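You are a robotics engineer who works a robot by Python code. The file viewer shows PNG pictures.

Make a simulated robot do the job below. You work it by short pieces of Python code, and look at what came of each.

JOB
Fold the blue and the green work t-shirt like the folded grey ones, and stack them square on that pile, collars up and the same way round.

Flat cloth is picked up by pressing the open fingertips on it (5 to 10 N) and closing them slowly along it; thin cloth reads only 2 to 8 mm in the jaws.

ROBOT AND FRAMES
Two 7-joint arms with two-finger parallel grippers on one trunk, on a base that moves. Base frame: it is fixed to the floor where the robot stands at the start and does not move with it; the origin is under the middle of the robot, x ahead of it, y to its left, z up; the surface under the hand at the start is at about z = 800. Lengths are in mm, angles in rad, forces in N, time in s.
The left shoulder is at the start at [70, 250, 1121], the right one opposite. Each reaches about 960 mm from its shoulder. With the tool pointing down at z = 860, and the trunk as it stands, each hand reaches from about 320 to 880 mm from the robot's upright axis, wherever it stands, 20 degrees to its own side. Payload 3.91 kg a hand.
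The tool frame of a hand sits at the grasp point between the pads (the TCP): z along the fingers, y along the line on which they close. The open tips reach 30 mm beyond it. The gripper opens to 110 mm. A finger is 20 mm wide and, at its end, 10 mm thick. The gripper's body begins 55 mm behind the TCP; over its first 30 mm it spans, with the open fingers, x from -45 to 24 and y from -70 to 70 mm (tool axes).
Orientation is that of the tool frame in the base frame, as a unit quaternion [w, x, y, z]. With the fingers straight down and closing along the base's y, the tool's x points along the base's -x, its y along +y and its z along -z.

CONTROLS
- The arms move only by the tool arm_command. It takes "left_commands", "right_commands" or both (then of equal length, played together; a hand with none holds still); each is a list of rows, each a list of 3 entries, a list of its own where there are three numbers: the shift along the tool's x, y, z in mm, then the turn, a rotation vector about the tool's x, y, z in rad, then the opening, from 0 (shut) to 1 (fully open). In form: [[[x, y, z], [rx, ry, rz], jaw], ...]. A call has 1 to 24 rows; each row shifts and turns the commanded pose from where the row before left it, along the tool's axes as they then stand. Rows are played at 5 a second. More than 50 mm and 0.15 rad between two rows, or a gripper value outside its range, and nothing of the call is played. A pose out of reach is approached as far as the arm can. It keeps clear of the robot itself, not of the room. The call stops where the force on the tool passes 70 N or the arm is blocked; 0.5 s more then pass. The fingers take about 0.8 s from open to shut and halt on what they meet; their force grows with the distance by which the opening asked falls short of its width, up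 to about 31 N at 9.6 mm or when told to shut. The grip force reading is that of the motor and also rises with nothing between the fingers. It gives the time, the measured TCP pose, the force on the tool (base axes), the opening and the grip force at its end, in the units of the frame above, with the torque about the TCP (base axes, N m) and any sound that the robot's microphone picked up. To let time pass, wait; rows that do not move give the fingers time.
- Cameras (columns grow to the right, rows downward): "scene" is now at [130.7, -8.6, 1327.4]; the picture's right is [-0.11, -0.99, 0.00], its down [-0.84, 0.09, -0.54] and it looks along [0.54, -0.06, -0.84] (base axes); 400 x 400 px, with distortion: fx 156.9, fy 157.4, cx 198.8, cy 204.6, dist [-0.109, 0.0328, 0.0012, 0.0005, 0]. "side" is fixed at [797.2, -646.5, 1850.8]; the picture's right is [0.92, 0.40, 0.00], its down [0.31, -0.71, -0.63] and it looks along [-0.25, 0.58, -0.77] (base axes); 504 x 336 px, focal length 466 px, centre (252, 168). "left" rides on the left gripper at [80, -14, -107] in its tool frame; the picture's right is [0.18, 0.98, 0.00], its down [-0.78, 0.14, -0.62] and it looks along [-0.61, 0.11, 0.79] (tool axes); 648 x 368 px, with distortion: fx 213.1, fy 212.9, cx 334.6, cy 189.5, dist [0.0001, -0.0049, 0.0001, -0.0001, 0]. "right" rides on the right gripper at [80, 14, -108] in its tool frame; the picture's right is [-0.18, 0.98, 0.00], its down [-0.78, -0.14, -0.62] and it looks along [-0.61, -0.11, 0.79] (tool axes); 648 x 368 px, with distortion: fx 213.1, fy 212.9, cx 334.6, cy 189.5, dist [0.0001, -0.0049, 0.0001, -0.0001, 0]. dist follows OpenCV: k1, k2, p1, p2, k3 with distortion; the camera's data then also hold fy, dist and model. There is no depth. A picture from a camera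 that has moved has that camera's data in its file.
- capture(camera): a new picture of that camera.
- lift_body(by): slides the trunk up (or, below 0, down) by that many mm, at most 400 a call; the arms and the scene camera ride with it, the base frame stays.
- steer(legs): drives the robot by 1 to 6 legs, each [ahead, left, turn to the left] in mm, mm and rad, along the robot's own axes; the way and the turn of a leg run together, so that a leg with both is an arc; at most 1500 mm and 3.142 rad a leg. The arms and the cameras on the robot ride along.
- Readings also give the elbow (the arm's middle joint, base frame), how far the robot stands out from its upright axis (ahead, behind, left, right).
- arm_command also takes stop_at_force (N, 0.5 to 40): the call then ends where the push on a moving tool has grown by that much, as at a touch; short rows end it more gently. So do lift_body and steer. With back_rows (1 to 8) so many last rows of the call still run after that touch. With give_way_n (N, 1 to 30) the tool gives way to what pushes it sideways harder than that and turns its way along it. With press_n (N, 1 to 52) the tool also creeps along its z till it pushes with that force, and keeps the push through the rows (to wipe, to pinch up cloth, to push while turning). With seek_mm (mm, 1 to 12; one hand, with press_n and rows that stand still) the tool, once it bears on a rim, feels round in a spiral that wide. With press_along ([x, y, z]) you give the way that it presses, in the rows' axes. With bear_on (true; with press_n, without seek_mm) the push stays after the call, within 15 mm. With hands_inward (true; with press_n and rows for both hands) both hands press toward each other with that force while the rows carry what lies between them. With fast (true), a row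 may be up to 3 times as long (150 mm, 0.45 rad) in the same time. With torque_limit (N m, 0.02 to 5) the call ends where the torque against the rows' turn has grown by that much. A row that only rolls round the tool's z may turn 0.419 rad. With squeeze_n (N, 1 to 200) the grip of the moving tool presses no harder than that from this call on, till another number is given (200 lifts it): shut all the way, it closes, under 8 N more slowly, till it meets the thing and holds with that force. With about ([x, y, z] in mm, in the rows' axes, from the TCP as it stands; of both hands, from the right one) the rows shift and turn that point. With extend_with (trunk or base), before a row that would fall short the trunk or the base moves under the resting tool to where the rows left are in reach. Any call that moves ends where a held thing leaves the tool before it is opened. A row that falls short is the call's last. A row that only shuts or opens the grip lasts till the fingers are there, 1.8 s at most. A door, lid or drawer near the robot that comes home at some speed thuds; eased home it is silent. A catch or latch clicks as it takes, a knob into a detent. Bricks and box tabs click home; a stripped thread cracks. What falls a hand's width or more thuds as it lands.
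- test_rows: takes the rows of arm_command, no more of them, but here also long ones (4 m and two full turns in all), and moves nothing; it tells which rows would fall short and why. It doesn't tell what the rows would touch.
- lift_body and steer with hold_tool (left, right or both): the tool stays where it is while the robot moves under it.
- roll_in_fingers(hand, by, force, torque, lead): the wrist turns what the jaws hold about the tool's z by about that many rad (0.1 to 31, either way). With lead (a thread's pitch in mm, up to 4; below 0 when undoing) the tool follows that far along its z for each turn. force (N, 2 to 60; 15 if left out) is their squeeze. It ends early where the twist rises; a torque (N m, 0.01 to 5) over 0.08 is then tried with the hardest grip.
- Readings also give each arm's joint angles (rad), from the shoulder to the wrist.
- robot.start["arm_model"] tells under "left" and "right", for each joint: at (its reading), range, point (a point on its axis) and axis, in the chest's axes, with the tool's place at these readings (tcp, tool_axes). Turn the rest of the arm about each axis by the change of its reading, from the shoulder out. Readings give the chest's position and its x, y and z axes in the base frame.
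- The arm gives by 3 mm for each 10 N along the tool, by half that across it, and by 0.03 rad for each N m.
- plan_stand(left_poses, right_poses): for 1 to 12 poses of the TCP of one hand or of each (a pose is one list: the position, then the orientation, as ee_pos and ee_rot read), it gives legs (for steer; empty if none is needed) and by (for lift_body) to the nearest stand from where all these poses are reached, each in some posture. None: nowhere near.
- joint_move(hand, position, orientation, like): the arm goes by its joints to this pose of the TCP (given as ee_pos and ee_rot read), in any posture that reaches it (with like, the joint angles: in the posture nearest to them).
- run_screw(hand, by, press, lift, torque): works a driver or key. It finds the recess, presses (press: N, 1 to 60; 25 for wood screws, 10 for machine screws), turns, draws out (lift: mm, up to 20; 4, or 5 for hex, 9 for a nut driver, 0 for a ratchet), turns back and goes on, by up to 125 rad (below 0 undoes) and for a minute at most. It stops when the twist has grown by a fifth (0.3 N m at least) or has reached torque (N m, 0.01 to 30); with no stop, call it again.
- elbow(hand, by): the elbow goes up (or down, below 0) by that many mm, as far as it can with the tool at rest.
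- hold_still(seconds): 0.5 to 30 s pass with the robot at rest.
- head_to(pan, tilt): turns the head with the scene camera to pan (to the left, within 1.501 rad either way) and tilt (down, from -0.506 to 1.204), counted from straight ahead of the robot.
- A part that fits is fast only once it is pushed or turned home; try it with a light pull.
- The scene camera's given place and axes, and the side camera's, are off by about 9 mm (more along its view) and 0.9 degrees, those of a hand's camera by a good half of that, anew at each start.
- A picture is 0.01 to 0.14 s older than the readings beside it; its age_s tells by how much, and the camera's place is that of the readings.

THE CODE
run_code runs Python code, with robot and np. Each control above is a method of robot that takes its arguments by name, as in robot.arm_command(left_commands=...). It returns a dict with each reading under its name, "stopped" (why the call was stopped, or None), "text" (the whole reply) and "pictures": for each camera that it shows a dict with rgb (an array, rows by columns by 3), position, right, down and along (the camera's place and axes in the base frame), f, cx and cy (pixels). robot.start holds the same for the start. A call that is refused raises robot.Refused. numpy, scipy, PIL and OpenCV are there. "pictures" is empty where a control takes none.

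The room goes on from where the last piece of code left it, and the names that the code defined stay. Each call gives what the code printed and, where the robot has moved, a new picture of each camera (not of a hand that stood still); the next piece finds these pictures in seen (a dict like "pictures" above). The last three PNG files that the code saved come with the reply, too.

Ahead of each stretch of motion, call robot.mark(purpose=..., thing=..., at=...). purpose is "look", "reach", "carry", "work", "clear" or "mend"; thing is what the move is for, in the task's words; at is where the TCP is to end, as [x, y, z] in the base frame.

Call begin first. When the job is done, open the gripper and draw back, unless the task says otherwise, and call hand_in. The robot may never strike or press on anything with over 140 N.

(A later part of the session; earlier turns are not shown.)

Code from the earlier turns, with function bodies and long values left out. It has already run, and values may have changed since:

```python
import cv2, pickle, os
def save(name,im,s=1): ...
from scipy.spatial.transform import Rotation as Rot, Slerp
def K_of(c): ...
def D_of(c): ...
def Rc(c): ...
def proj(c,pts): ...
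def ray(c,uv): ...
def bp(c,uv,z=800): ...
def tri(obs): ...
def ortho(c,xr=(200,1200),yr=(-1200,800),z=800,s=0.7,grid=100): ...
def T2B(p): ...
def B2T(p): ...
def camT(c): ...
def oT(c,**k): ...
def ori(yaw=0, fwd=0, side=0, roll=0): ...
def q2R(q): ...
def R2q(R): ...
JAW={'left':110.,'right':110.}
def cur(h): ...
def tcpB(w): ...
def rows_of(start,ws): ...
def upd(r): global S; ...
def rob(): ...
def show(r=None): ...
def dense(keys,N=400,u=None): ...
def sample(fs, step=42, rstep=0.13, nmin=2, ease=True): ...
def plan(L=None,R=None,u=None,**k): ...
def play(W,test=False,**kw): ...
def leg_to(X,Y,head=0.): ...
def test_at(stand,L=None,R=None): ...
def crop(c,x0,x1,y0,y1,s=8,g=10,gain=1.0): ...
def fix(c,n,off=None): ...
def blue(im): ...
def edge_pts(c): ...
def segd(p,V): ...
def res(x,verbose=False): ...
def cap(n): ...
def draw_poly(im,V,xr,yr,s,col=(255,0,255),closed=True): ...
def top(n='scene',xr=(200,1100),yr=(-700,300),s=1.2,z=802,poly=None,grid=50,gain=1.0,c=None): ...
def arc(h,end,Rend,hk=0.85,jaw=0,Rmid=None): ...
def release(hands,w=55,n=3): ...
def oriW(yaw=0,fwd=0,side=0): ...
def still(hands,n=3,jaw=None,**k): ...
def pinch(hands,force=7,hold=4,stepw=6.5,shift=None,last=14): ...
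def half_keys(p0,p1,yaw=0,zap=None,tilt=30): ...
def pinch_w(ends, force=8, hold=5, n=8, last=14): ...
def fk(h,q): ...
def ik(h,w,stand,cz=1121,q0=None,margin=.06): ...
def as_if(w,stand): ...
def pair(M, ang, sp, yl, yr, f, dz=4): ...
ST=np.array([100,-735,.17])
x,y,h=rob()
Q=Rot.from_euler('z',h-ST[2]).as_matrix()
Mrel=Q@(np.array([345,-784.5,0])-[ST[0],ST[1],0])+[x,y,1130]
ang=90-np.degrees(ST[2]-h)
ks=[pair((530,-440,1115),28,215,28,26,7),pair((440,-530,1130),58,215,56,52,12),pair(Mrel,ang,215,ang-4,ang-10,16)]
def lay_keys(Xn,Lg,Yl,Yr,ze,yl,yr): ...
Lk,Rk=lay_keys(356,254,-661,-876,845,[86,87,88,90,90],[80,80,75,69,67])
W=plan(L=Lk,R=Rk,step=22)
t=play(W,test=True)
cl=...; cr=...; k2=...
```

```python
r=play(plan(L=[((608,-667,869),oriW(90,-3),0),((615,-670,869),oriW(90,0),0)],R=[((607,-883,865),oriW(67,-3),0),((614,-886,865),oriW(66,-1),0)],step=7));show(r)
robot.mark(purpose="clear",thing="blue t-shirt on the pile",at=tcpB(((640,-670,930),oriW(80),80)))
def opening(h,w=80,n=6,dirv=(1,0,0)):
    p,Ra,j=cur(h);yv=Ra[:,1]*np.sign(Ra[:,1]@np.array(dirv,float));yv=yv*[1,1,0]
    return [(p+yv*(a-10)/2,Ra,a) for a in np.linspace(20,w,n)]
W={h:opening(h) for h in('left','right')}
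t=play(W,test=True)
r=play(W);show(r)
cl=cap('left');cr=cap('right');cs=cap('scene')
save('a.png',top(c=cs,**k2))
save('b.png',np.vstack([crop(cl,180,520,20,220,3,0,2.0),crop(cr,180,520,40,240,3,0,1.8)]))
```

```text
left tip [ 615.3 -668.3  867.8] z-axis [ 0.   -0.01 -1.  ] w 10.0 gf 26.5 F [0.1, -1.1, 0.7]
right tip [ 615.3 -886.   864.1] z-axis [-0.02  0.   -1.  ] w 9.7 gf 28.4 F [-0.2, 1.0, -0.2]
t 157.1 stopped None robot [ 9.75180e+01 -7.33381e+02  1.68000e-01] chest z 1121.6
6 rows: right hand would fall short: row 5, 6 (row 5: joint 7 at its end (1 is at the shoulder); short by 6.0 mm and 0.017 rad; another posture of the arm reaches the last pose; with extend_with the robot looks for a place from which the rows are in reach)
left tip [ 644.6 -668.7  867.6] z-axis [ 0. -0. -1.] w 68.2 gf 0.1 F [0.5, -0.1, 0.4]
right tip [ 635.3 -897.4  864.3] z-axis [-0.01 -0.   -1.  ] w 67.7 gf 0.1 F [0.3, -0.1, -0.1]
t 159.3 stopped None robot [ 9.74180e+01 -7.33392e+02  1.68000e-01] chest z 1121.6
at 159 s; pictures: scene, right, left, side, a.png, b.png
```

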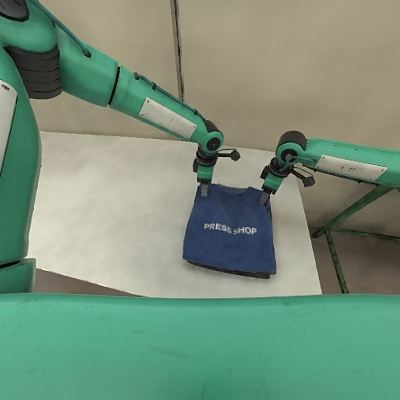

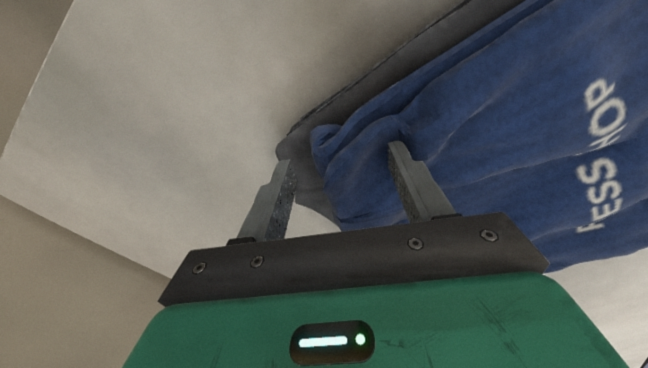

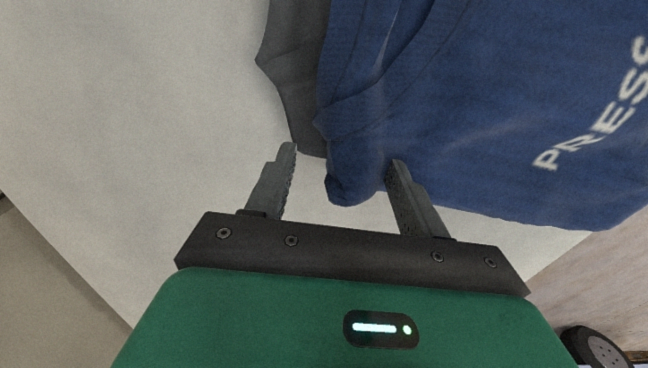

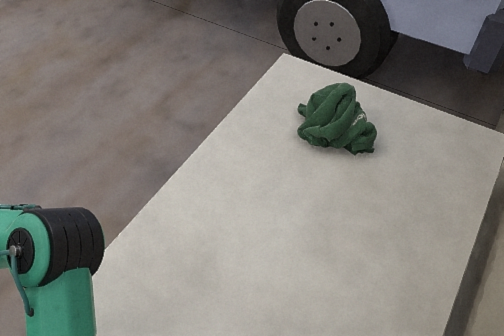

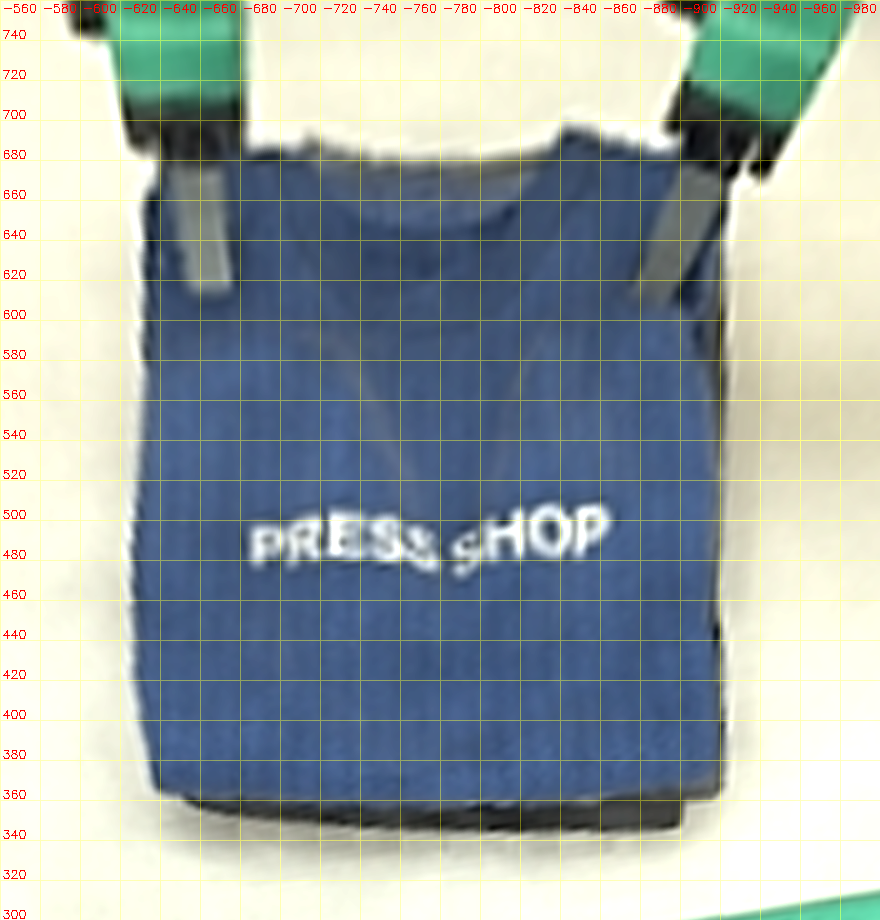

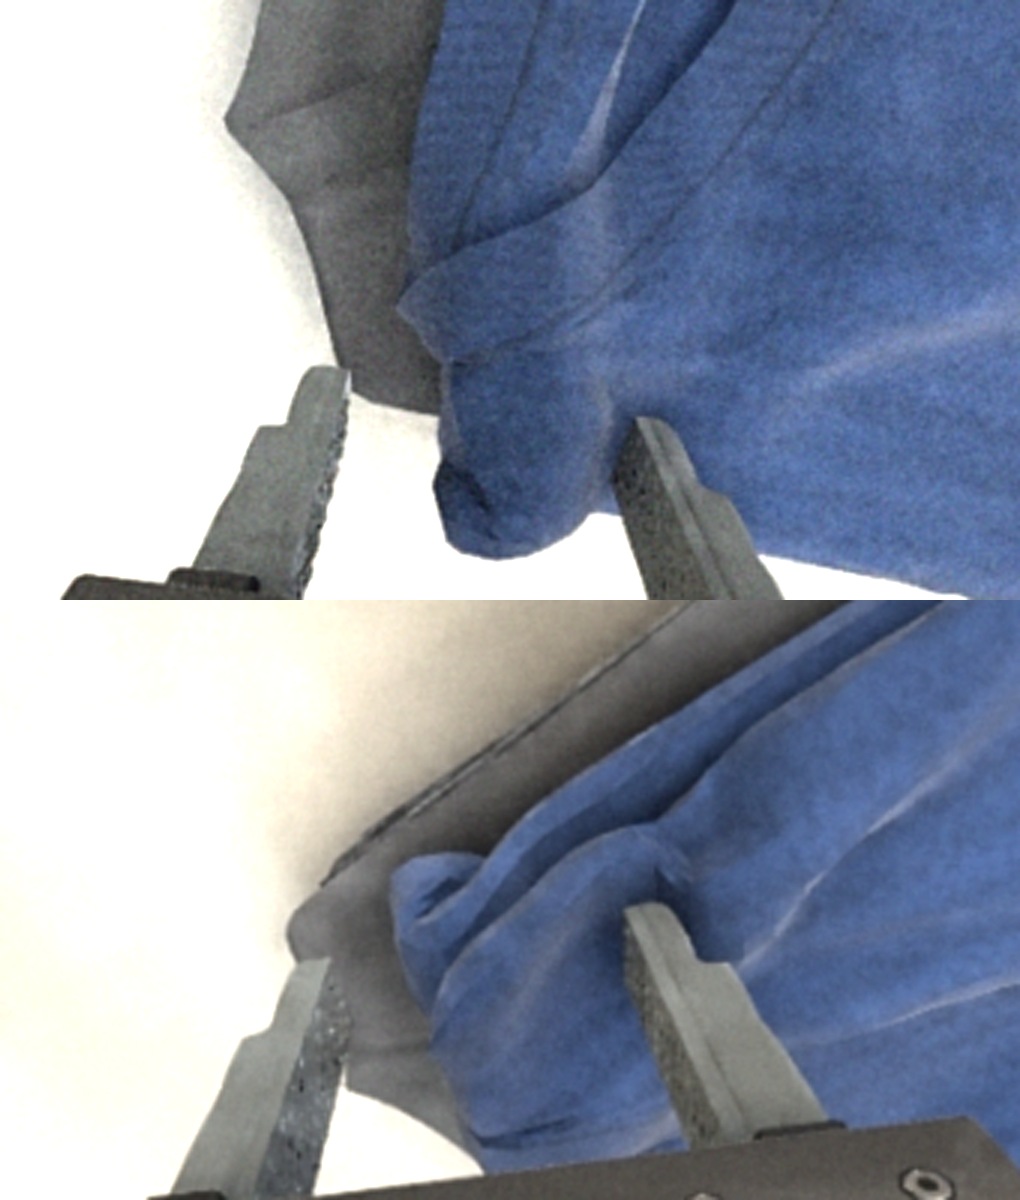

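```python
show()
cl=cap('left');cr=cap('right');cs=cap('scene')
save('a.png',crop(cs,175,290,165,290,8,10,1.8))
save('b.png',np.hstack([crop(cl,240,440,20,230,3,20,2.2),crop(cr,260,460,60,270,3,20,1.9)]))
for n,c in(('l',cl),('r',cr),('s',cs)): print(n,np.round(camT(c)['position']))
```

```text
left tip [ 644.6 -668.7  867.6] z-axis [ 0. -0. -1.] w 68.2 gf 0.1 F [0.5, -0.1, 0.4]
right tip [ 635.3 -897.4  864.3] z-axis [-0.01 -0.   -1.  ] w 67.7 gf 0.1 F [0.3, -0.1, -0.1]
t 159.3 stopped None robot [ 9.74180e+01 -7.33392e+02  1.68000e-01] chest z 1121.6
l [ 666. -745. 1003.]
r [ 594. -963.  998.]
s [ 239. -714. 1330.]
at 159 s; pictures: a.png, b.png
```

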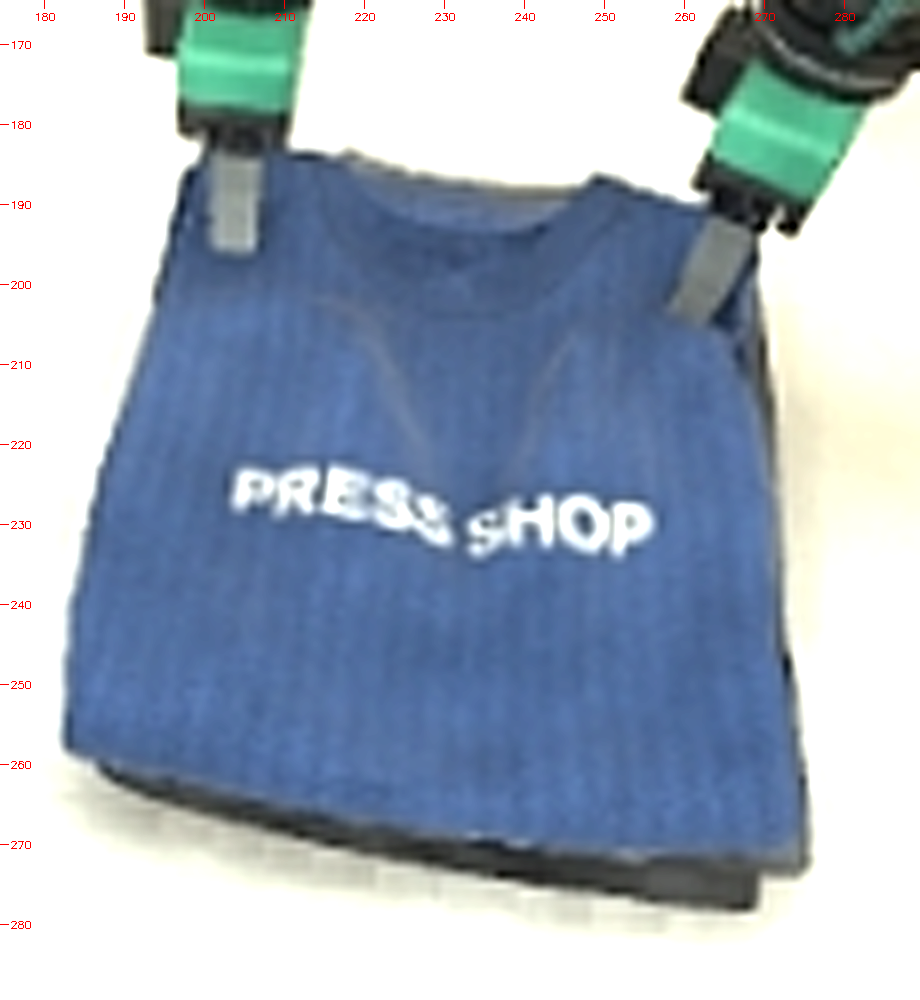

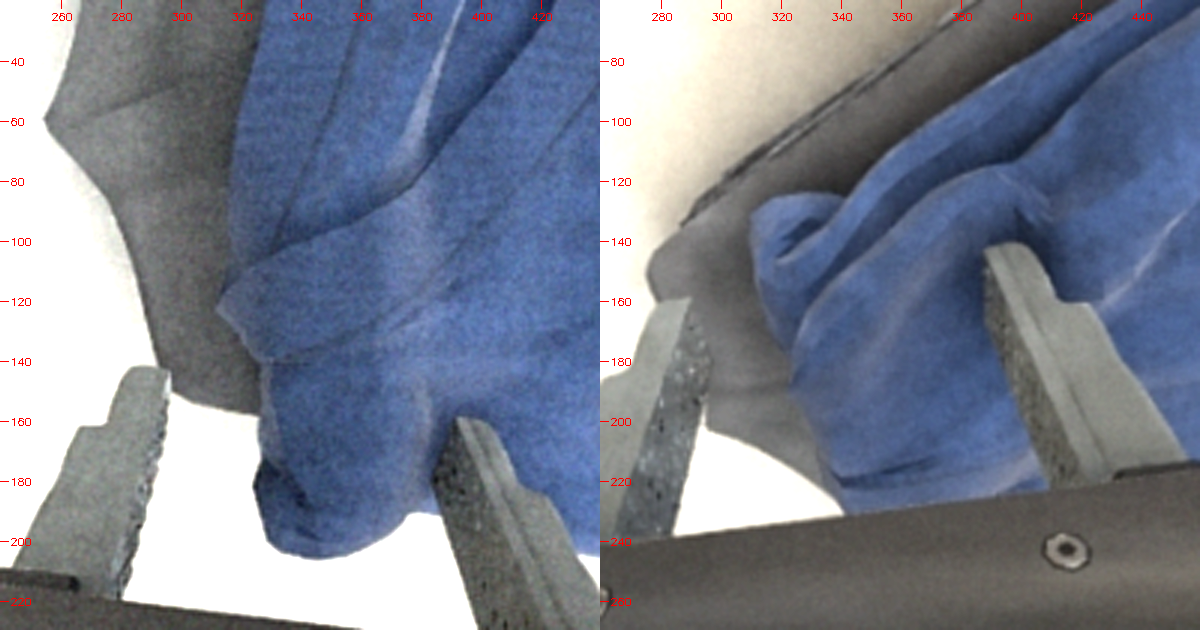

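```python
robot.mark(purpose="mend",thing="blue t-shirt, hem hooked under at the collar end",at=tcpB(((610,-585,884),oriW(0,0,-75),70)))
L=[((643,-662,905),oriW(80,0,-4),70),((625,-590,915),oriW(35,0,-42),70),((608,-572,886),oriW(0,0,-75),70)]
R=[((633,-902,903),oriW(56,0,4),70),((622,-955,912),oriW(25,0,42),70),((608,-970,883),oriW(0,0,75),70)]
W=plan(L=L,R=R,u=[0,.15,.6,1],step=35,rstep=.14);t=play(W,test=True)
if 'short' not in t['text']:
    r=play(W);show(r)
    cl=cap('left');cr=cap('right');cs=cap('scene')
    def upright(c):
        # turn a hand picture so that world-up is up
        a=np.degrees(np.arctan2(c['right'][2],-c['down'][2]));im=c['rgb'];H,Wd=im.shape[:2]
        M=cv2.getRotationMatrix2D((c['cx'],c['cy']),a,2.0);M[:,2]+=np.array([350-c['cx'],400-c['cy']])
        return cv2.warpAffine(im,M,(700,800),flags=cv2.INTER_CUBIC)
    def gain(im,g): return np.clip(im.astype(float)*g,0,255).astype(np.uint8)
    save('a.png',np.hstack([gain(upright(cl),1.8),gain(upright(cr),1.6)]))
```

```text
16 rows: every row is in reach
left tip [ 607.3 -570.8  885.8] z-axis [ 0.01 -0.97 -0.26] w 70.4 gf 0.1 F [2.5, -0.3, 0.9]
right tip [ 608.4 -969.5  883.1] z-axis [ 0.    0.97 -0.26] w 70.0 gf 0.1 F [0.3, -0.2, -0.1]
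t 163.8 stopped None robot [ 9.74180e+01 -7.33392e+02  1.68000e-01] chest z 1121.8
at 164 s; pictures: scene, right, left, side, a.png
```

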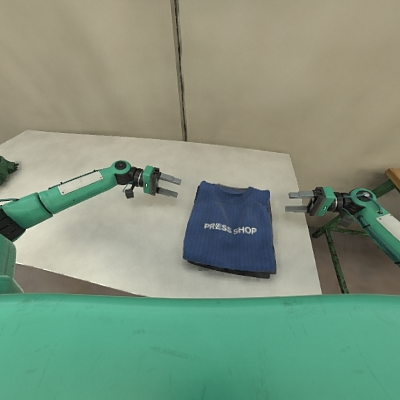

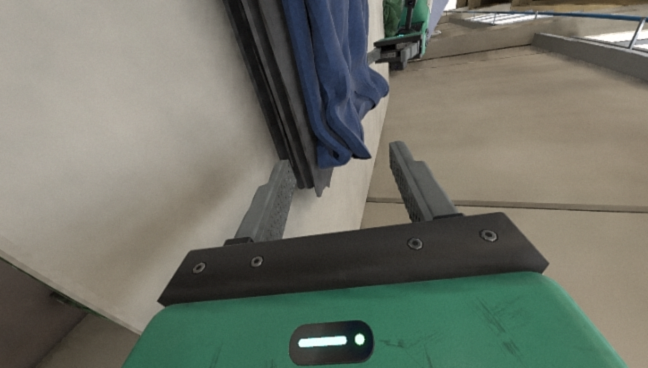

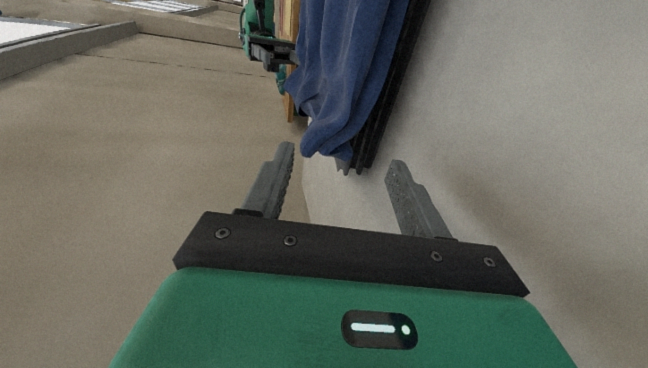

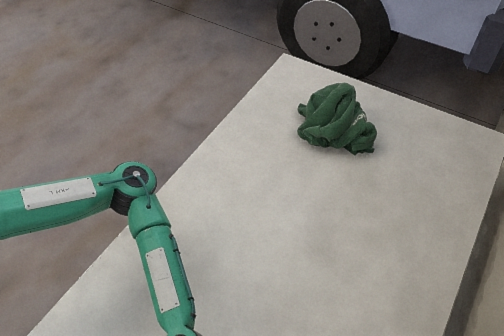

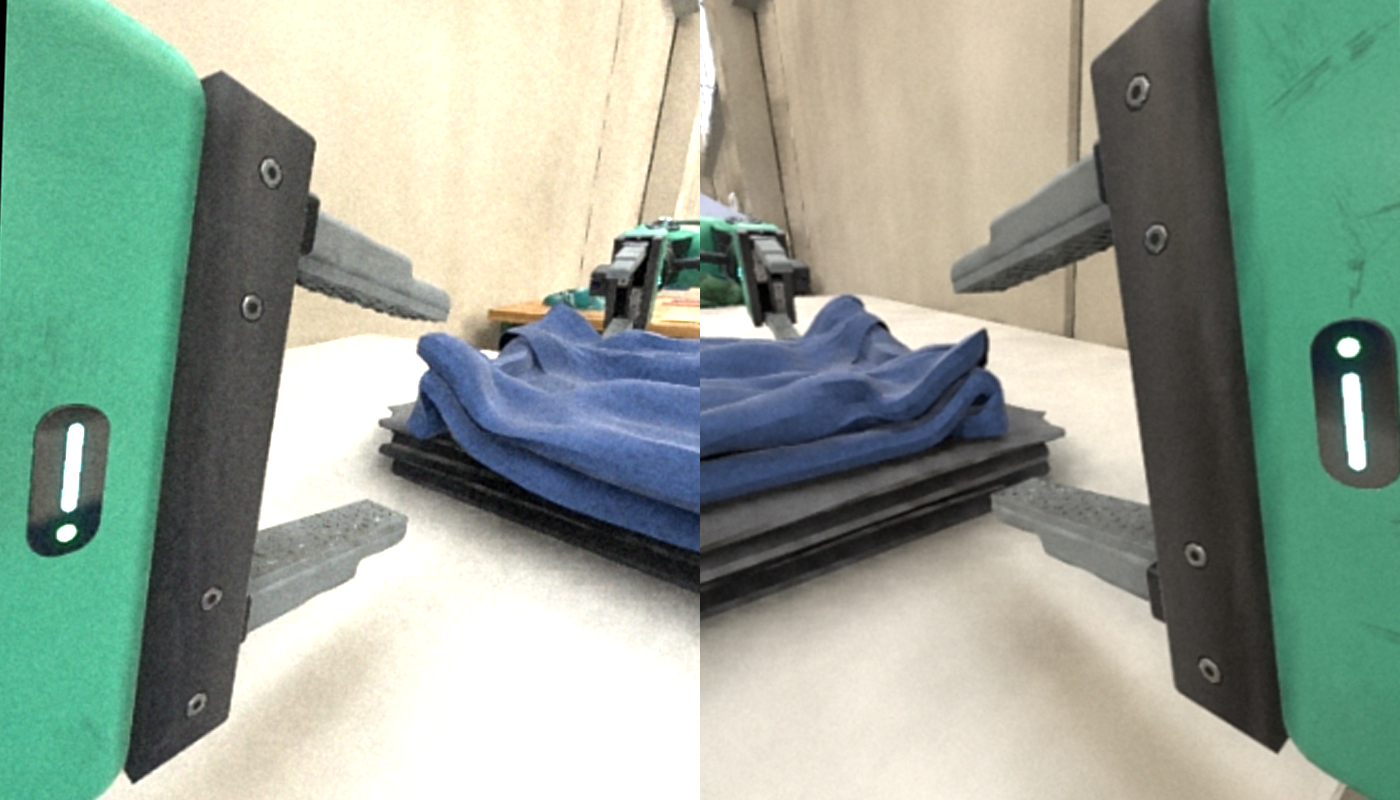

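```python
def wall(c,axis,val,ar,zr=(790,920),s=4,grid=10,g=1.8):
    # view of the vertical plane (axis 'Y': Y=val, along X; axis 'X': X=val, along Y)
    c=camT(c);A=ar[0]+np.sign(ar[1]-ar[0])*np.arange(int(abs(ar[1]-ar[0])*s))/s;Z=zr[1]-np.arange(int((zr[1]-zr[0])*s))/s
    AA,ZZ=np.meshgrid(A,Z);V=np.full_like(AA,val)
    uv=proj(c,np.stack([AA,V,ZZ] if axis=='Y' else [V,AA,ZZ],-1)).astype(np.float32)
    im=gain(cv2.remap(c['rgb'],uv[...,0],uv[...,1],cv2.INTER_CUBIC),g);ov=im.copy()
    aa=[a for a in range(int(min(ar)//grid*grid),int(max(ar))+1,grid)];zz=list(range(zr[0]//grid*grid,zr[1]+1,grid))
    for a in aa: u=int(abs(a-ar[0])*s);cv2.line(ov,(u,0),(u,im.shape[0]),(255,255,0),1)
    for z in zz: v=int((zr[1]-z)*s);cv2.line(ov,(0,v),(im.shape[1],v),(255,255,0),1)
    im=cv2.addWeighted(im,.8,ov,.2,0)
    for a in aa[::2]: cv2.putText(im,str(a),(int(abs(a-ar[0])*s)+2,12),0,.4,(255,0,0),1)
    for z in zz[::2]: cv2.putText(im,str(z),(2,int((zr[1]-z)*s)-2),0,.4,(255,0,0),1)
    return im
save('a.png',np.vstack([wall(cl,'Y',-632,(460,720),g=2.0),wall(cr,'Y',-903,(460,720))]))
save('b.png',top(c=cs,xr=(300,760),yr=(-1000,-560),s=2,z=850,grid=20,gain=1.5))
```

```text
at 164 s; pictures: a.png, b.png
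```

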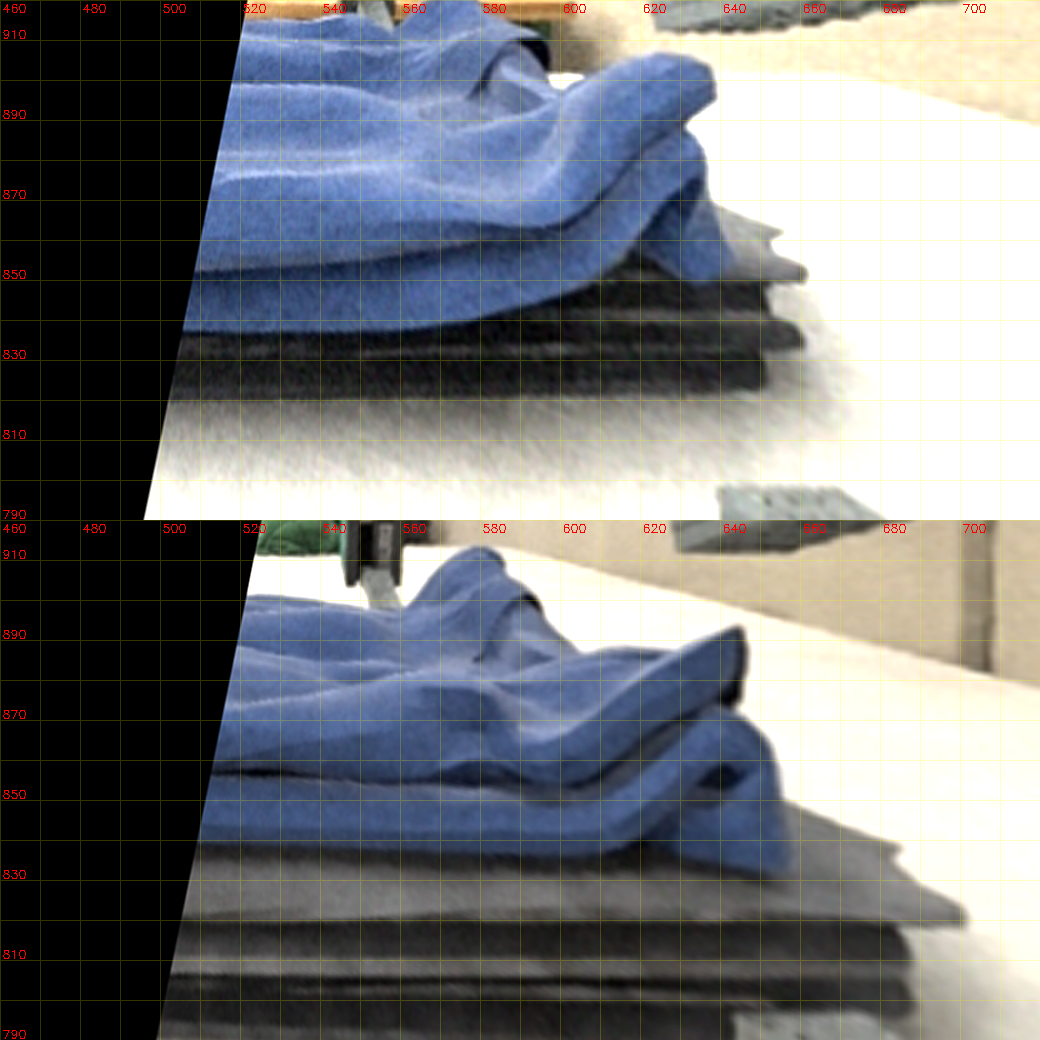

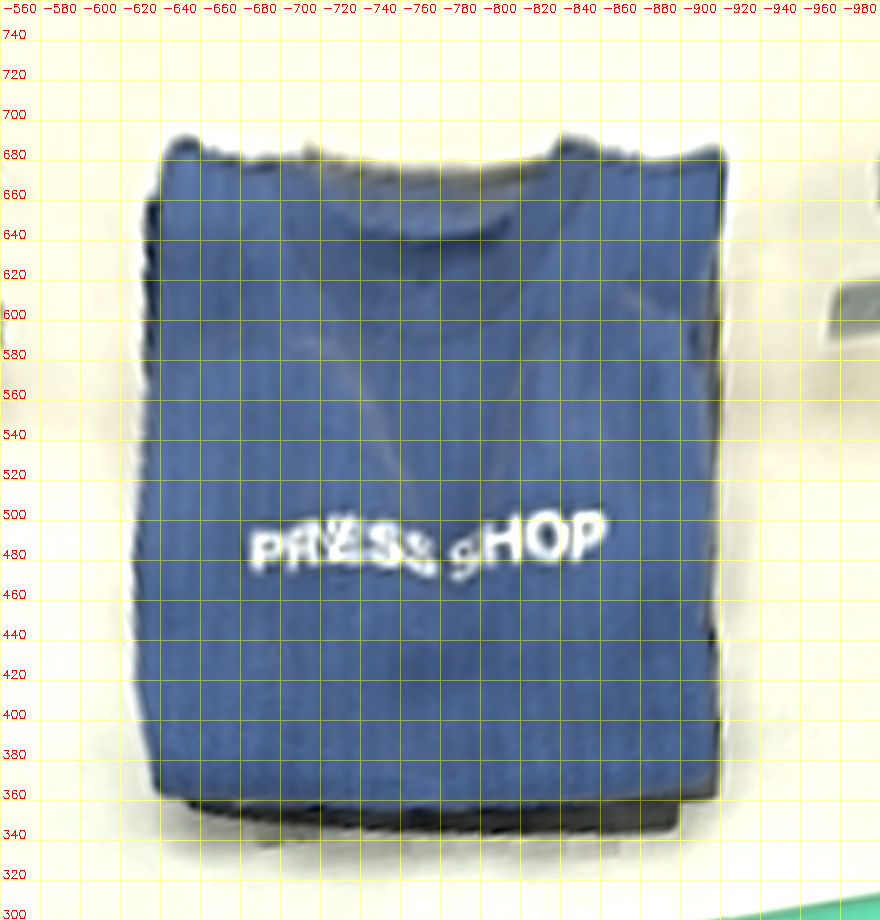

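```python
def low(h,X,Y,z,w,tilt=75):
    # pose that puts the lower pad's tip at (X,Y,z)
    R_=oriW(0,0,-tilt if h=='left' else tilt);yv=R_[:,1]*-np.sign(R_[2,1])
    return (np.array([X,Y,z],float)-yv*w/2,R_,w)
L=[low('left',619,-610,847,86),low('left',620,-660,850,86)]
R=[low('right',620,-935,840,76),low('right',620,-892,838,76)]
W=plan(L=L,R=R,u=[0,.4,1],step=12);t=play(W,test=True)
if 'short' not in t['text']:
    r=play(W);show(r)
    cl=cap('left');cr=cap('right');cs=cap('scene')
    save('a.png',np.hstack([gain(upright(cl),1.9),gain(upright(cr),1.7)]))
```

```text
10 rows: every row is in reach
left tip [ 621.5 -663.7  890.2] z-axis [ 0.01 -0.95 -0.3 ] w 86.0 gf 2.7 F [3.8, 15.9, 1.6]
right tip [ 619.5 -889.7  874.3] z-axis [-0.01  0.95 -0.3 ] w 77.4 gf 1.8 F [-3.1, -18.3, 1.9]
t 166.3 stopped None robot [ 9.74180e+01 -7.33392e+02  1.68000e-01] chest z 1120.7
at 167 s; pictures: scene, right, left, side, a.png
```

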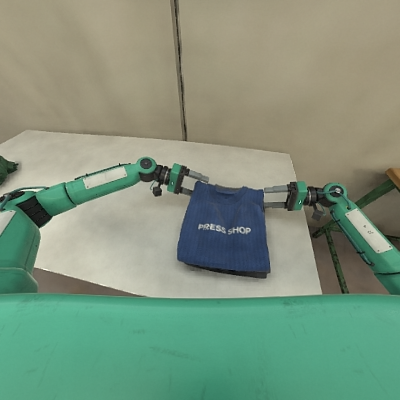

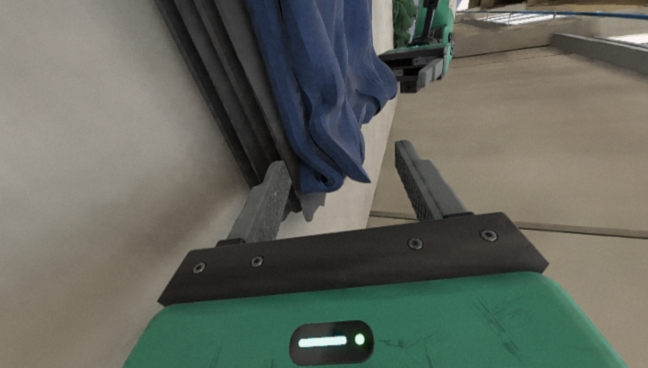

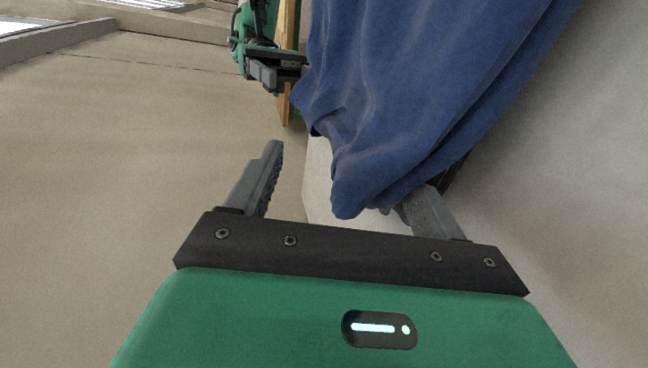

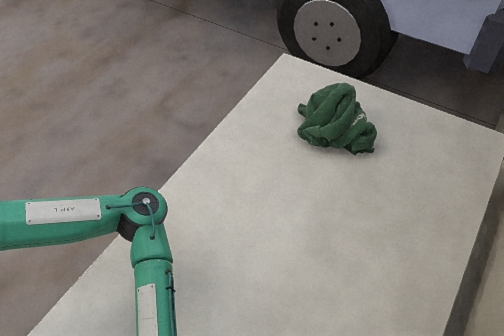

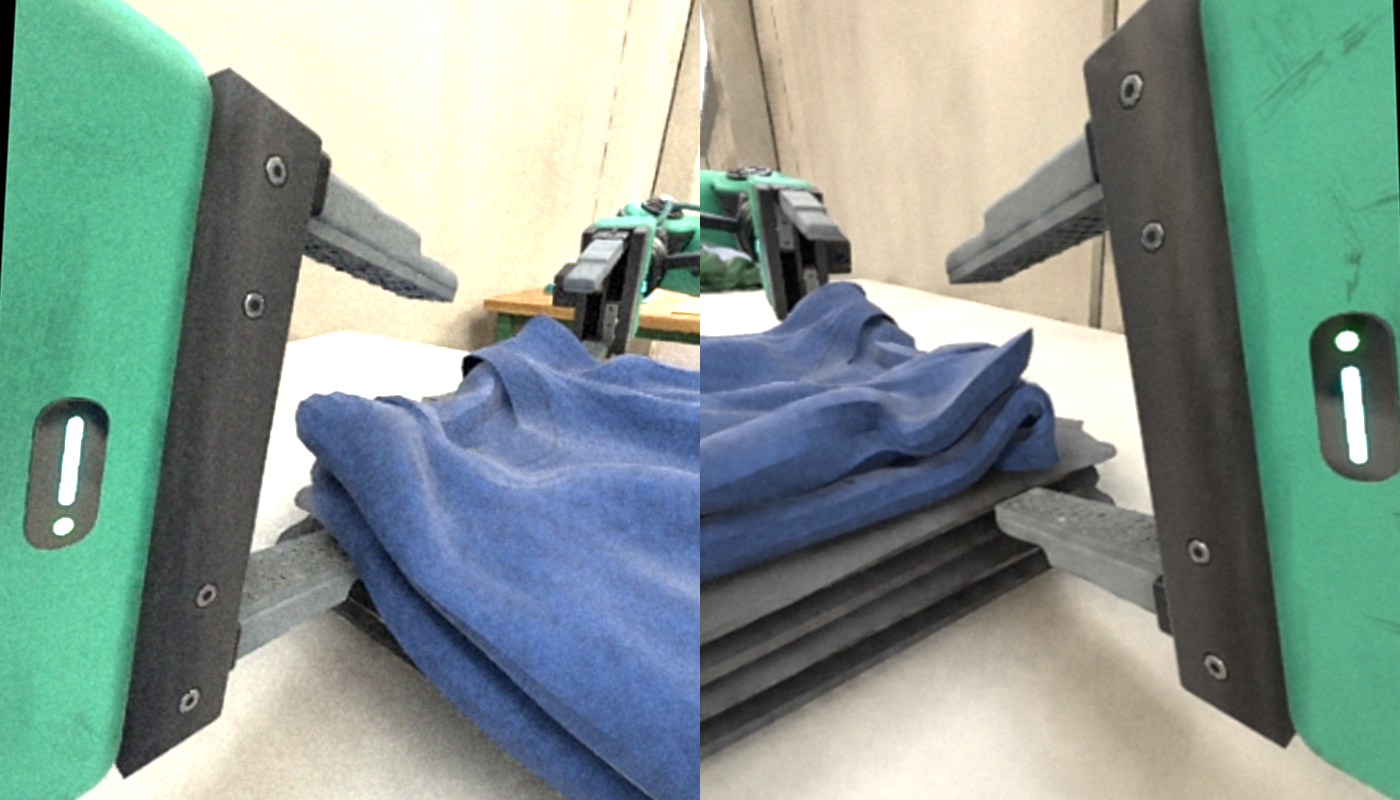

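```python
save('a.png',top(c=cs,xr=(300,760),yr=(-1000,-560),s=2,z=845,grid=20,gain=1.5))
save('b.png',np.vstack([wall(cl,'Y',-660,(460,720),g=2.0),wall(cr,'Y',-897,(460,720))]))
save('c.png',crop(cs,160,310,160,300,7,10,1.8))
```

```text
at 167 s; pictures: a.png, b.png, c.png
```

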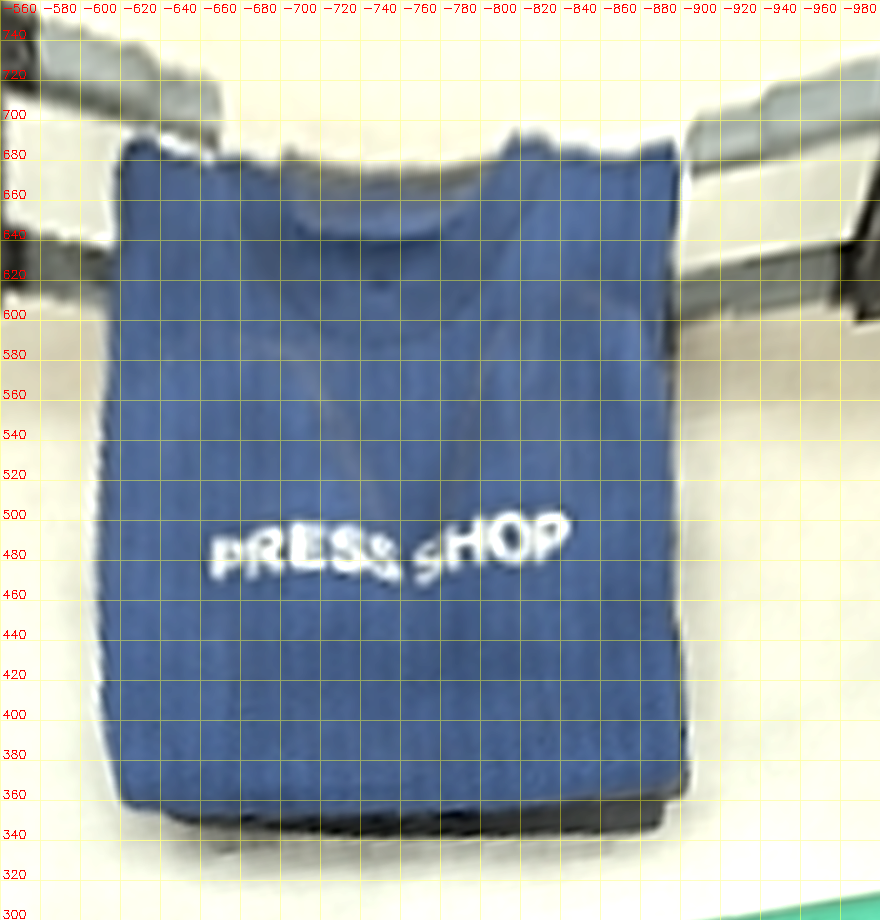

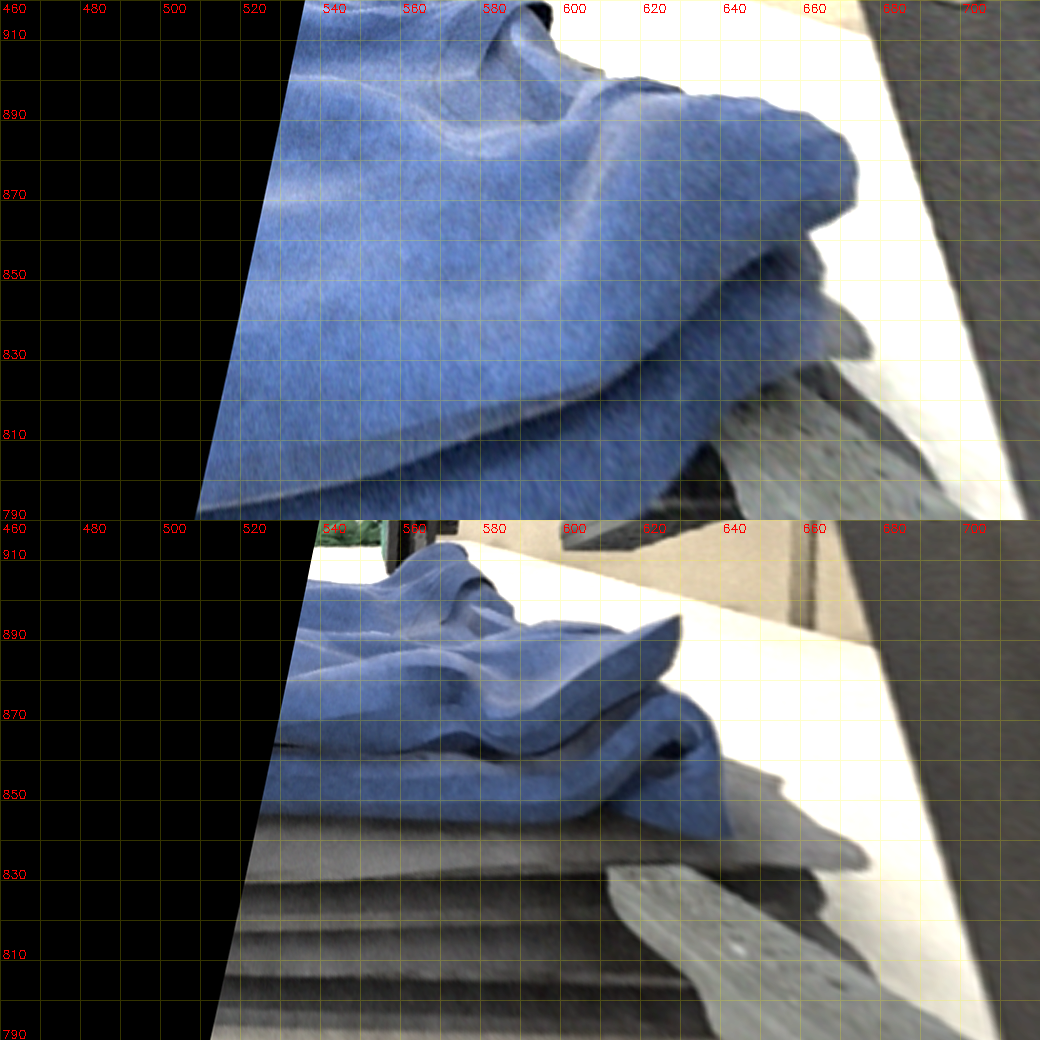

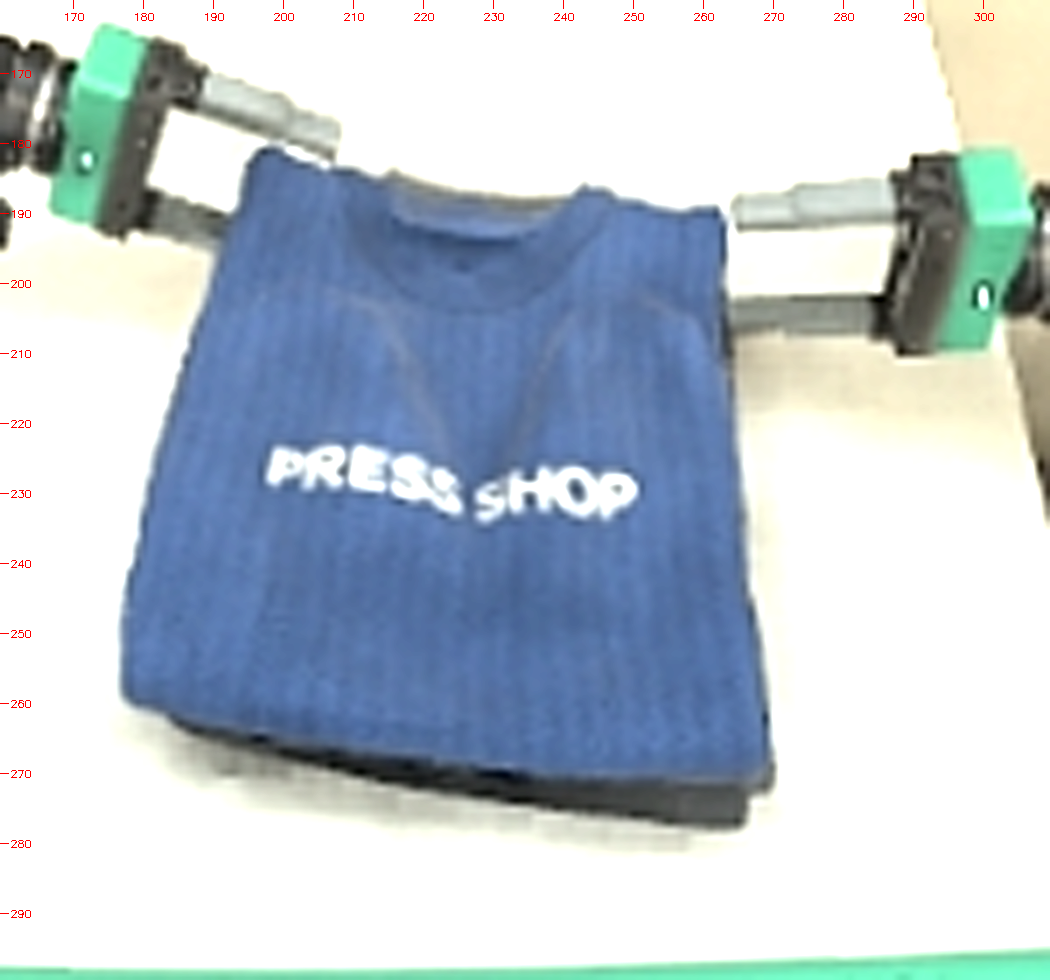

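```python
CMD={'left':W['left'][-1],'right':W['right'][-1]}
_cur=cur
def with_cmd(fn):
    global cur
    cur=lambda h:(CMD[h][0].copy(),CMD[h][1],JAW[h])
    try: return fn()
    finally: cur=_cur
robot.mark(purpose="mend",thing="grey pile, push it back to its place",at=tcpB(low('left',620,-675,849,86)))
L=[low('left',620,-660,849,86),low('left',620,-675,849,86)]
R=[low('right',620,-922,838,76),low('right',620,-952,836,76)]
W=with_cmd(lambda:plan(L=L,R=R,u=[0,.4,1],step=8))
r=with_cmd(lambda:play(W));show(r)
cl=cap('left');cr=cap('right');cs=cap('scene')
save('a.png',top(c=cs,xr=(300,760),yr=(-1000,-560),s=2,z=845,grid=20,gain=1.5))
save('b.png',np.hstack([gain(upright(cl),1.9),gain(upright(cr),1.7)]))
```

```text
left tip [ 619.7 -686.3  892.2] z-axis [-0.01 -0.97 -0.26] w 84.8 gf 0.1 F [3.0, 2.7, 5.4]
right tip [ 619.9 -942.   872.8] z-axis [-0.    0.97 -0.26] w 76.8 gf 0.1 F [0.3, -0.4, 0.0]
t 169.1 stopped None robot [ 9.75180e+01 -7.33381e+02  1.68000e-01] chest z 1120.8
at 169 s; pictures: scene, right, left, side, a.png, b.png
```

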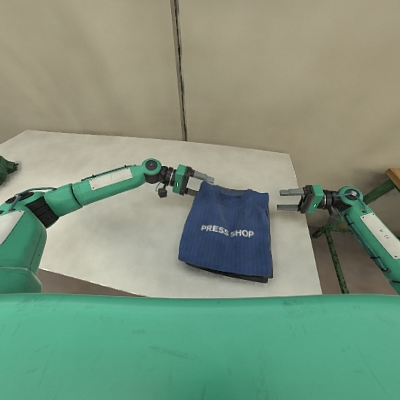

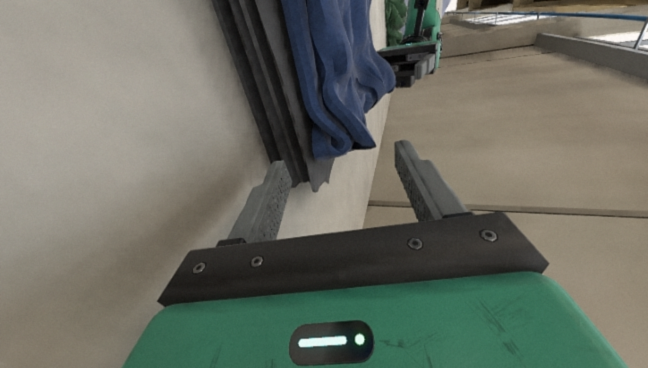

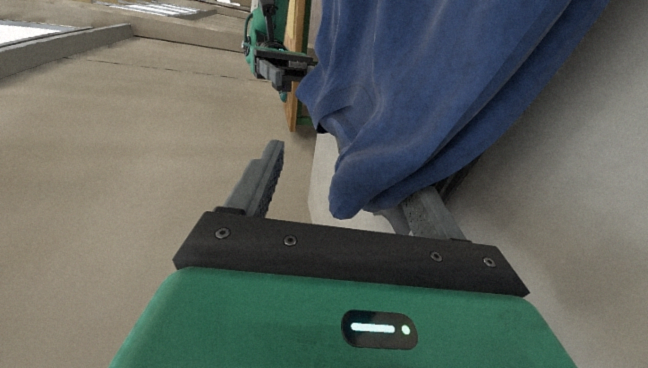

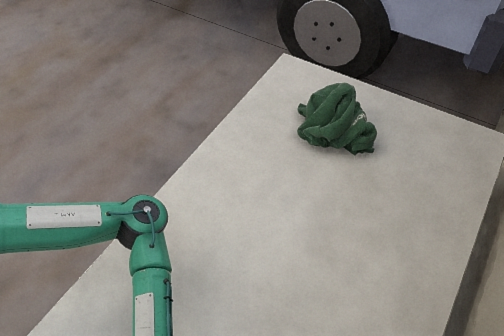

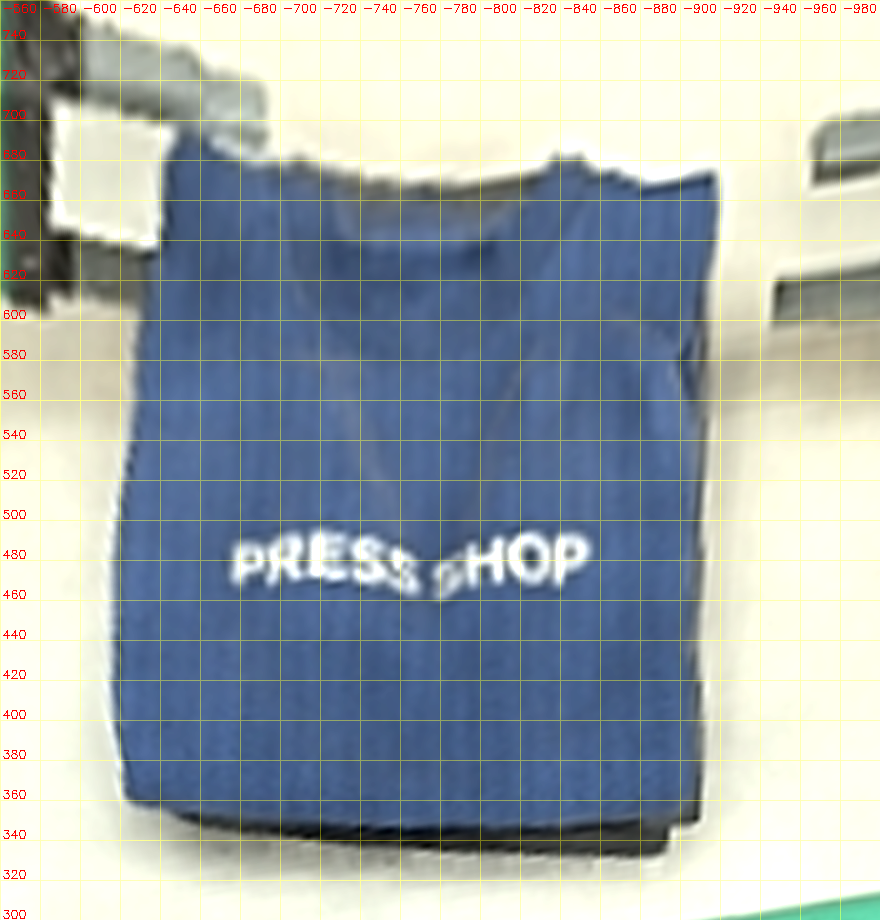

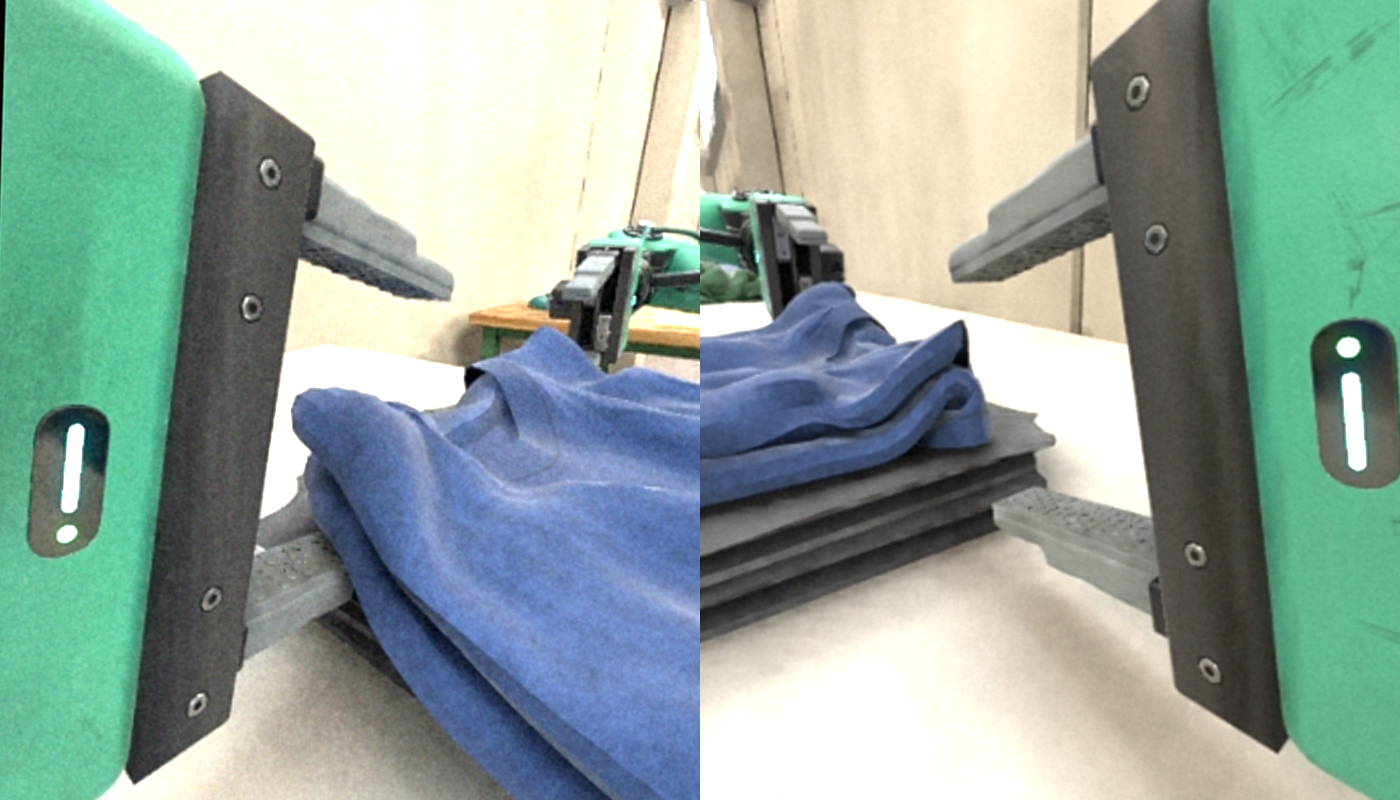

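```python
CMD={'left':W['left'][-1],'right':W['right'][-1]}
robot.mark(purpose="mend",thing="blue t-shirt, shift it to the right",at=tcpB(low('left',620,-712,858,8)))
ws=[low('left',620,-675,855,w) for w in (76,62,48,34,20,10)]
ws+= [(ws[-1][0],ws[-1][1],0)]*2
ws+=[(ws[-1][0]+np.array([0,-d,min(d/4,5)]),ws[-1][1],0) for d in (5,13,22,31,37)]
W={'left':ws}
r=with_cmd(lambda:play(W));show(r);CMD['left']=ws[-1]
cl=cap('left');cr=cap('right');cs=cap('scene')
save('a.png',top(c=cs,xr=(300,760),yr=(-1000,-560),s=2,z=845,grid=20,gain=1.5))
save('b.png',np.hstack([gain(upright(cl),1.9),gain(upright(cr),1.7)]))
```

```text
left tip [ 619.7 -713.9  864.7] z-axis [-0.01 -0.96 -0.26] w 7.8 gf 27.8 F [2.7, 0.6, 0.9]
right tip [ 620.1 -942.   872.6] z-axis [-0.    0.97 -0.26] w 76.8 gf 0.1 F [0.1, -0.4, 0.0]
t 172.5 stopped None robot [ 9.74070e+01 -7.33293e+02  1.68000e-01] chest z 1121.1
at 173 s; pictures: scene, left, side, a.png, b.png
```

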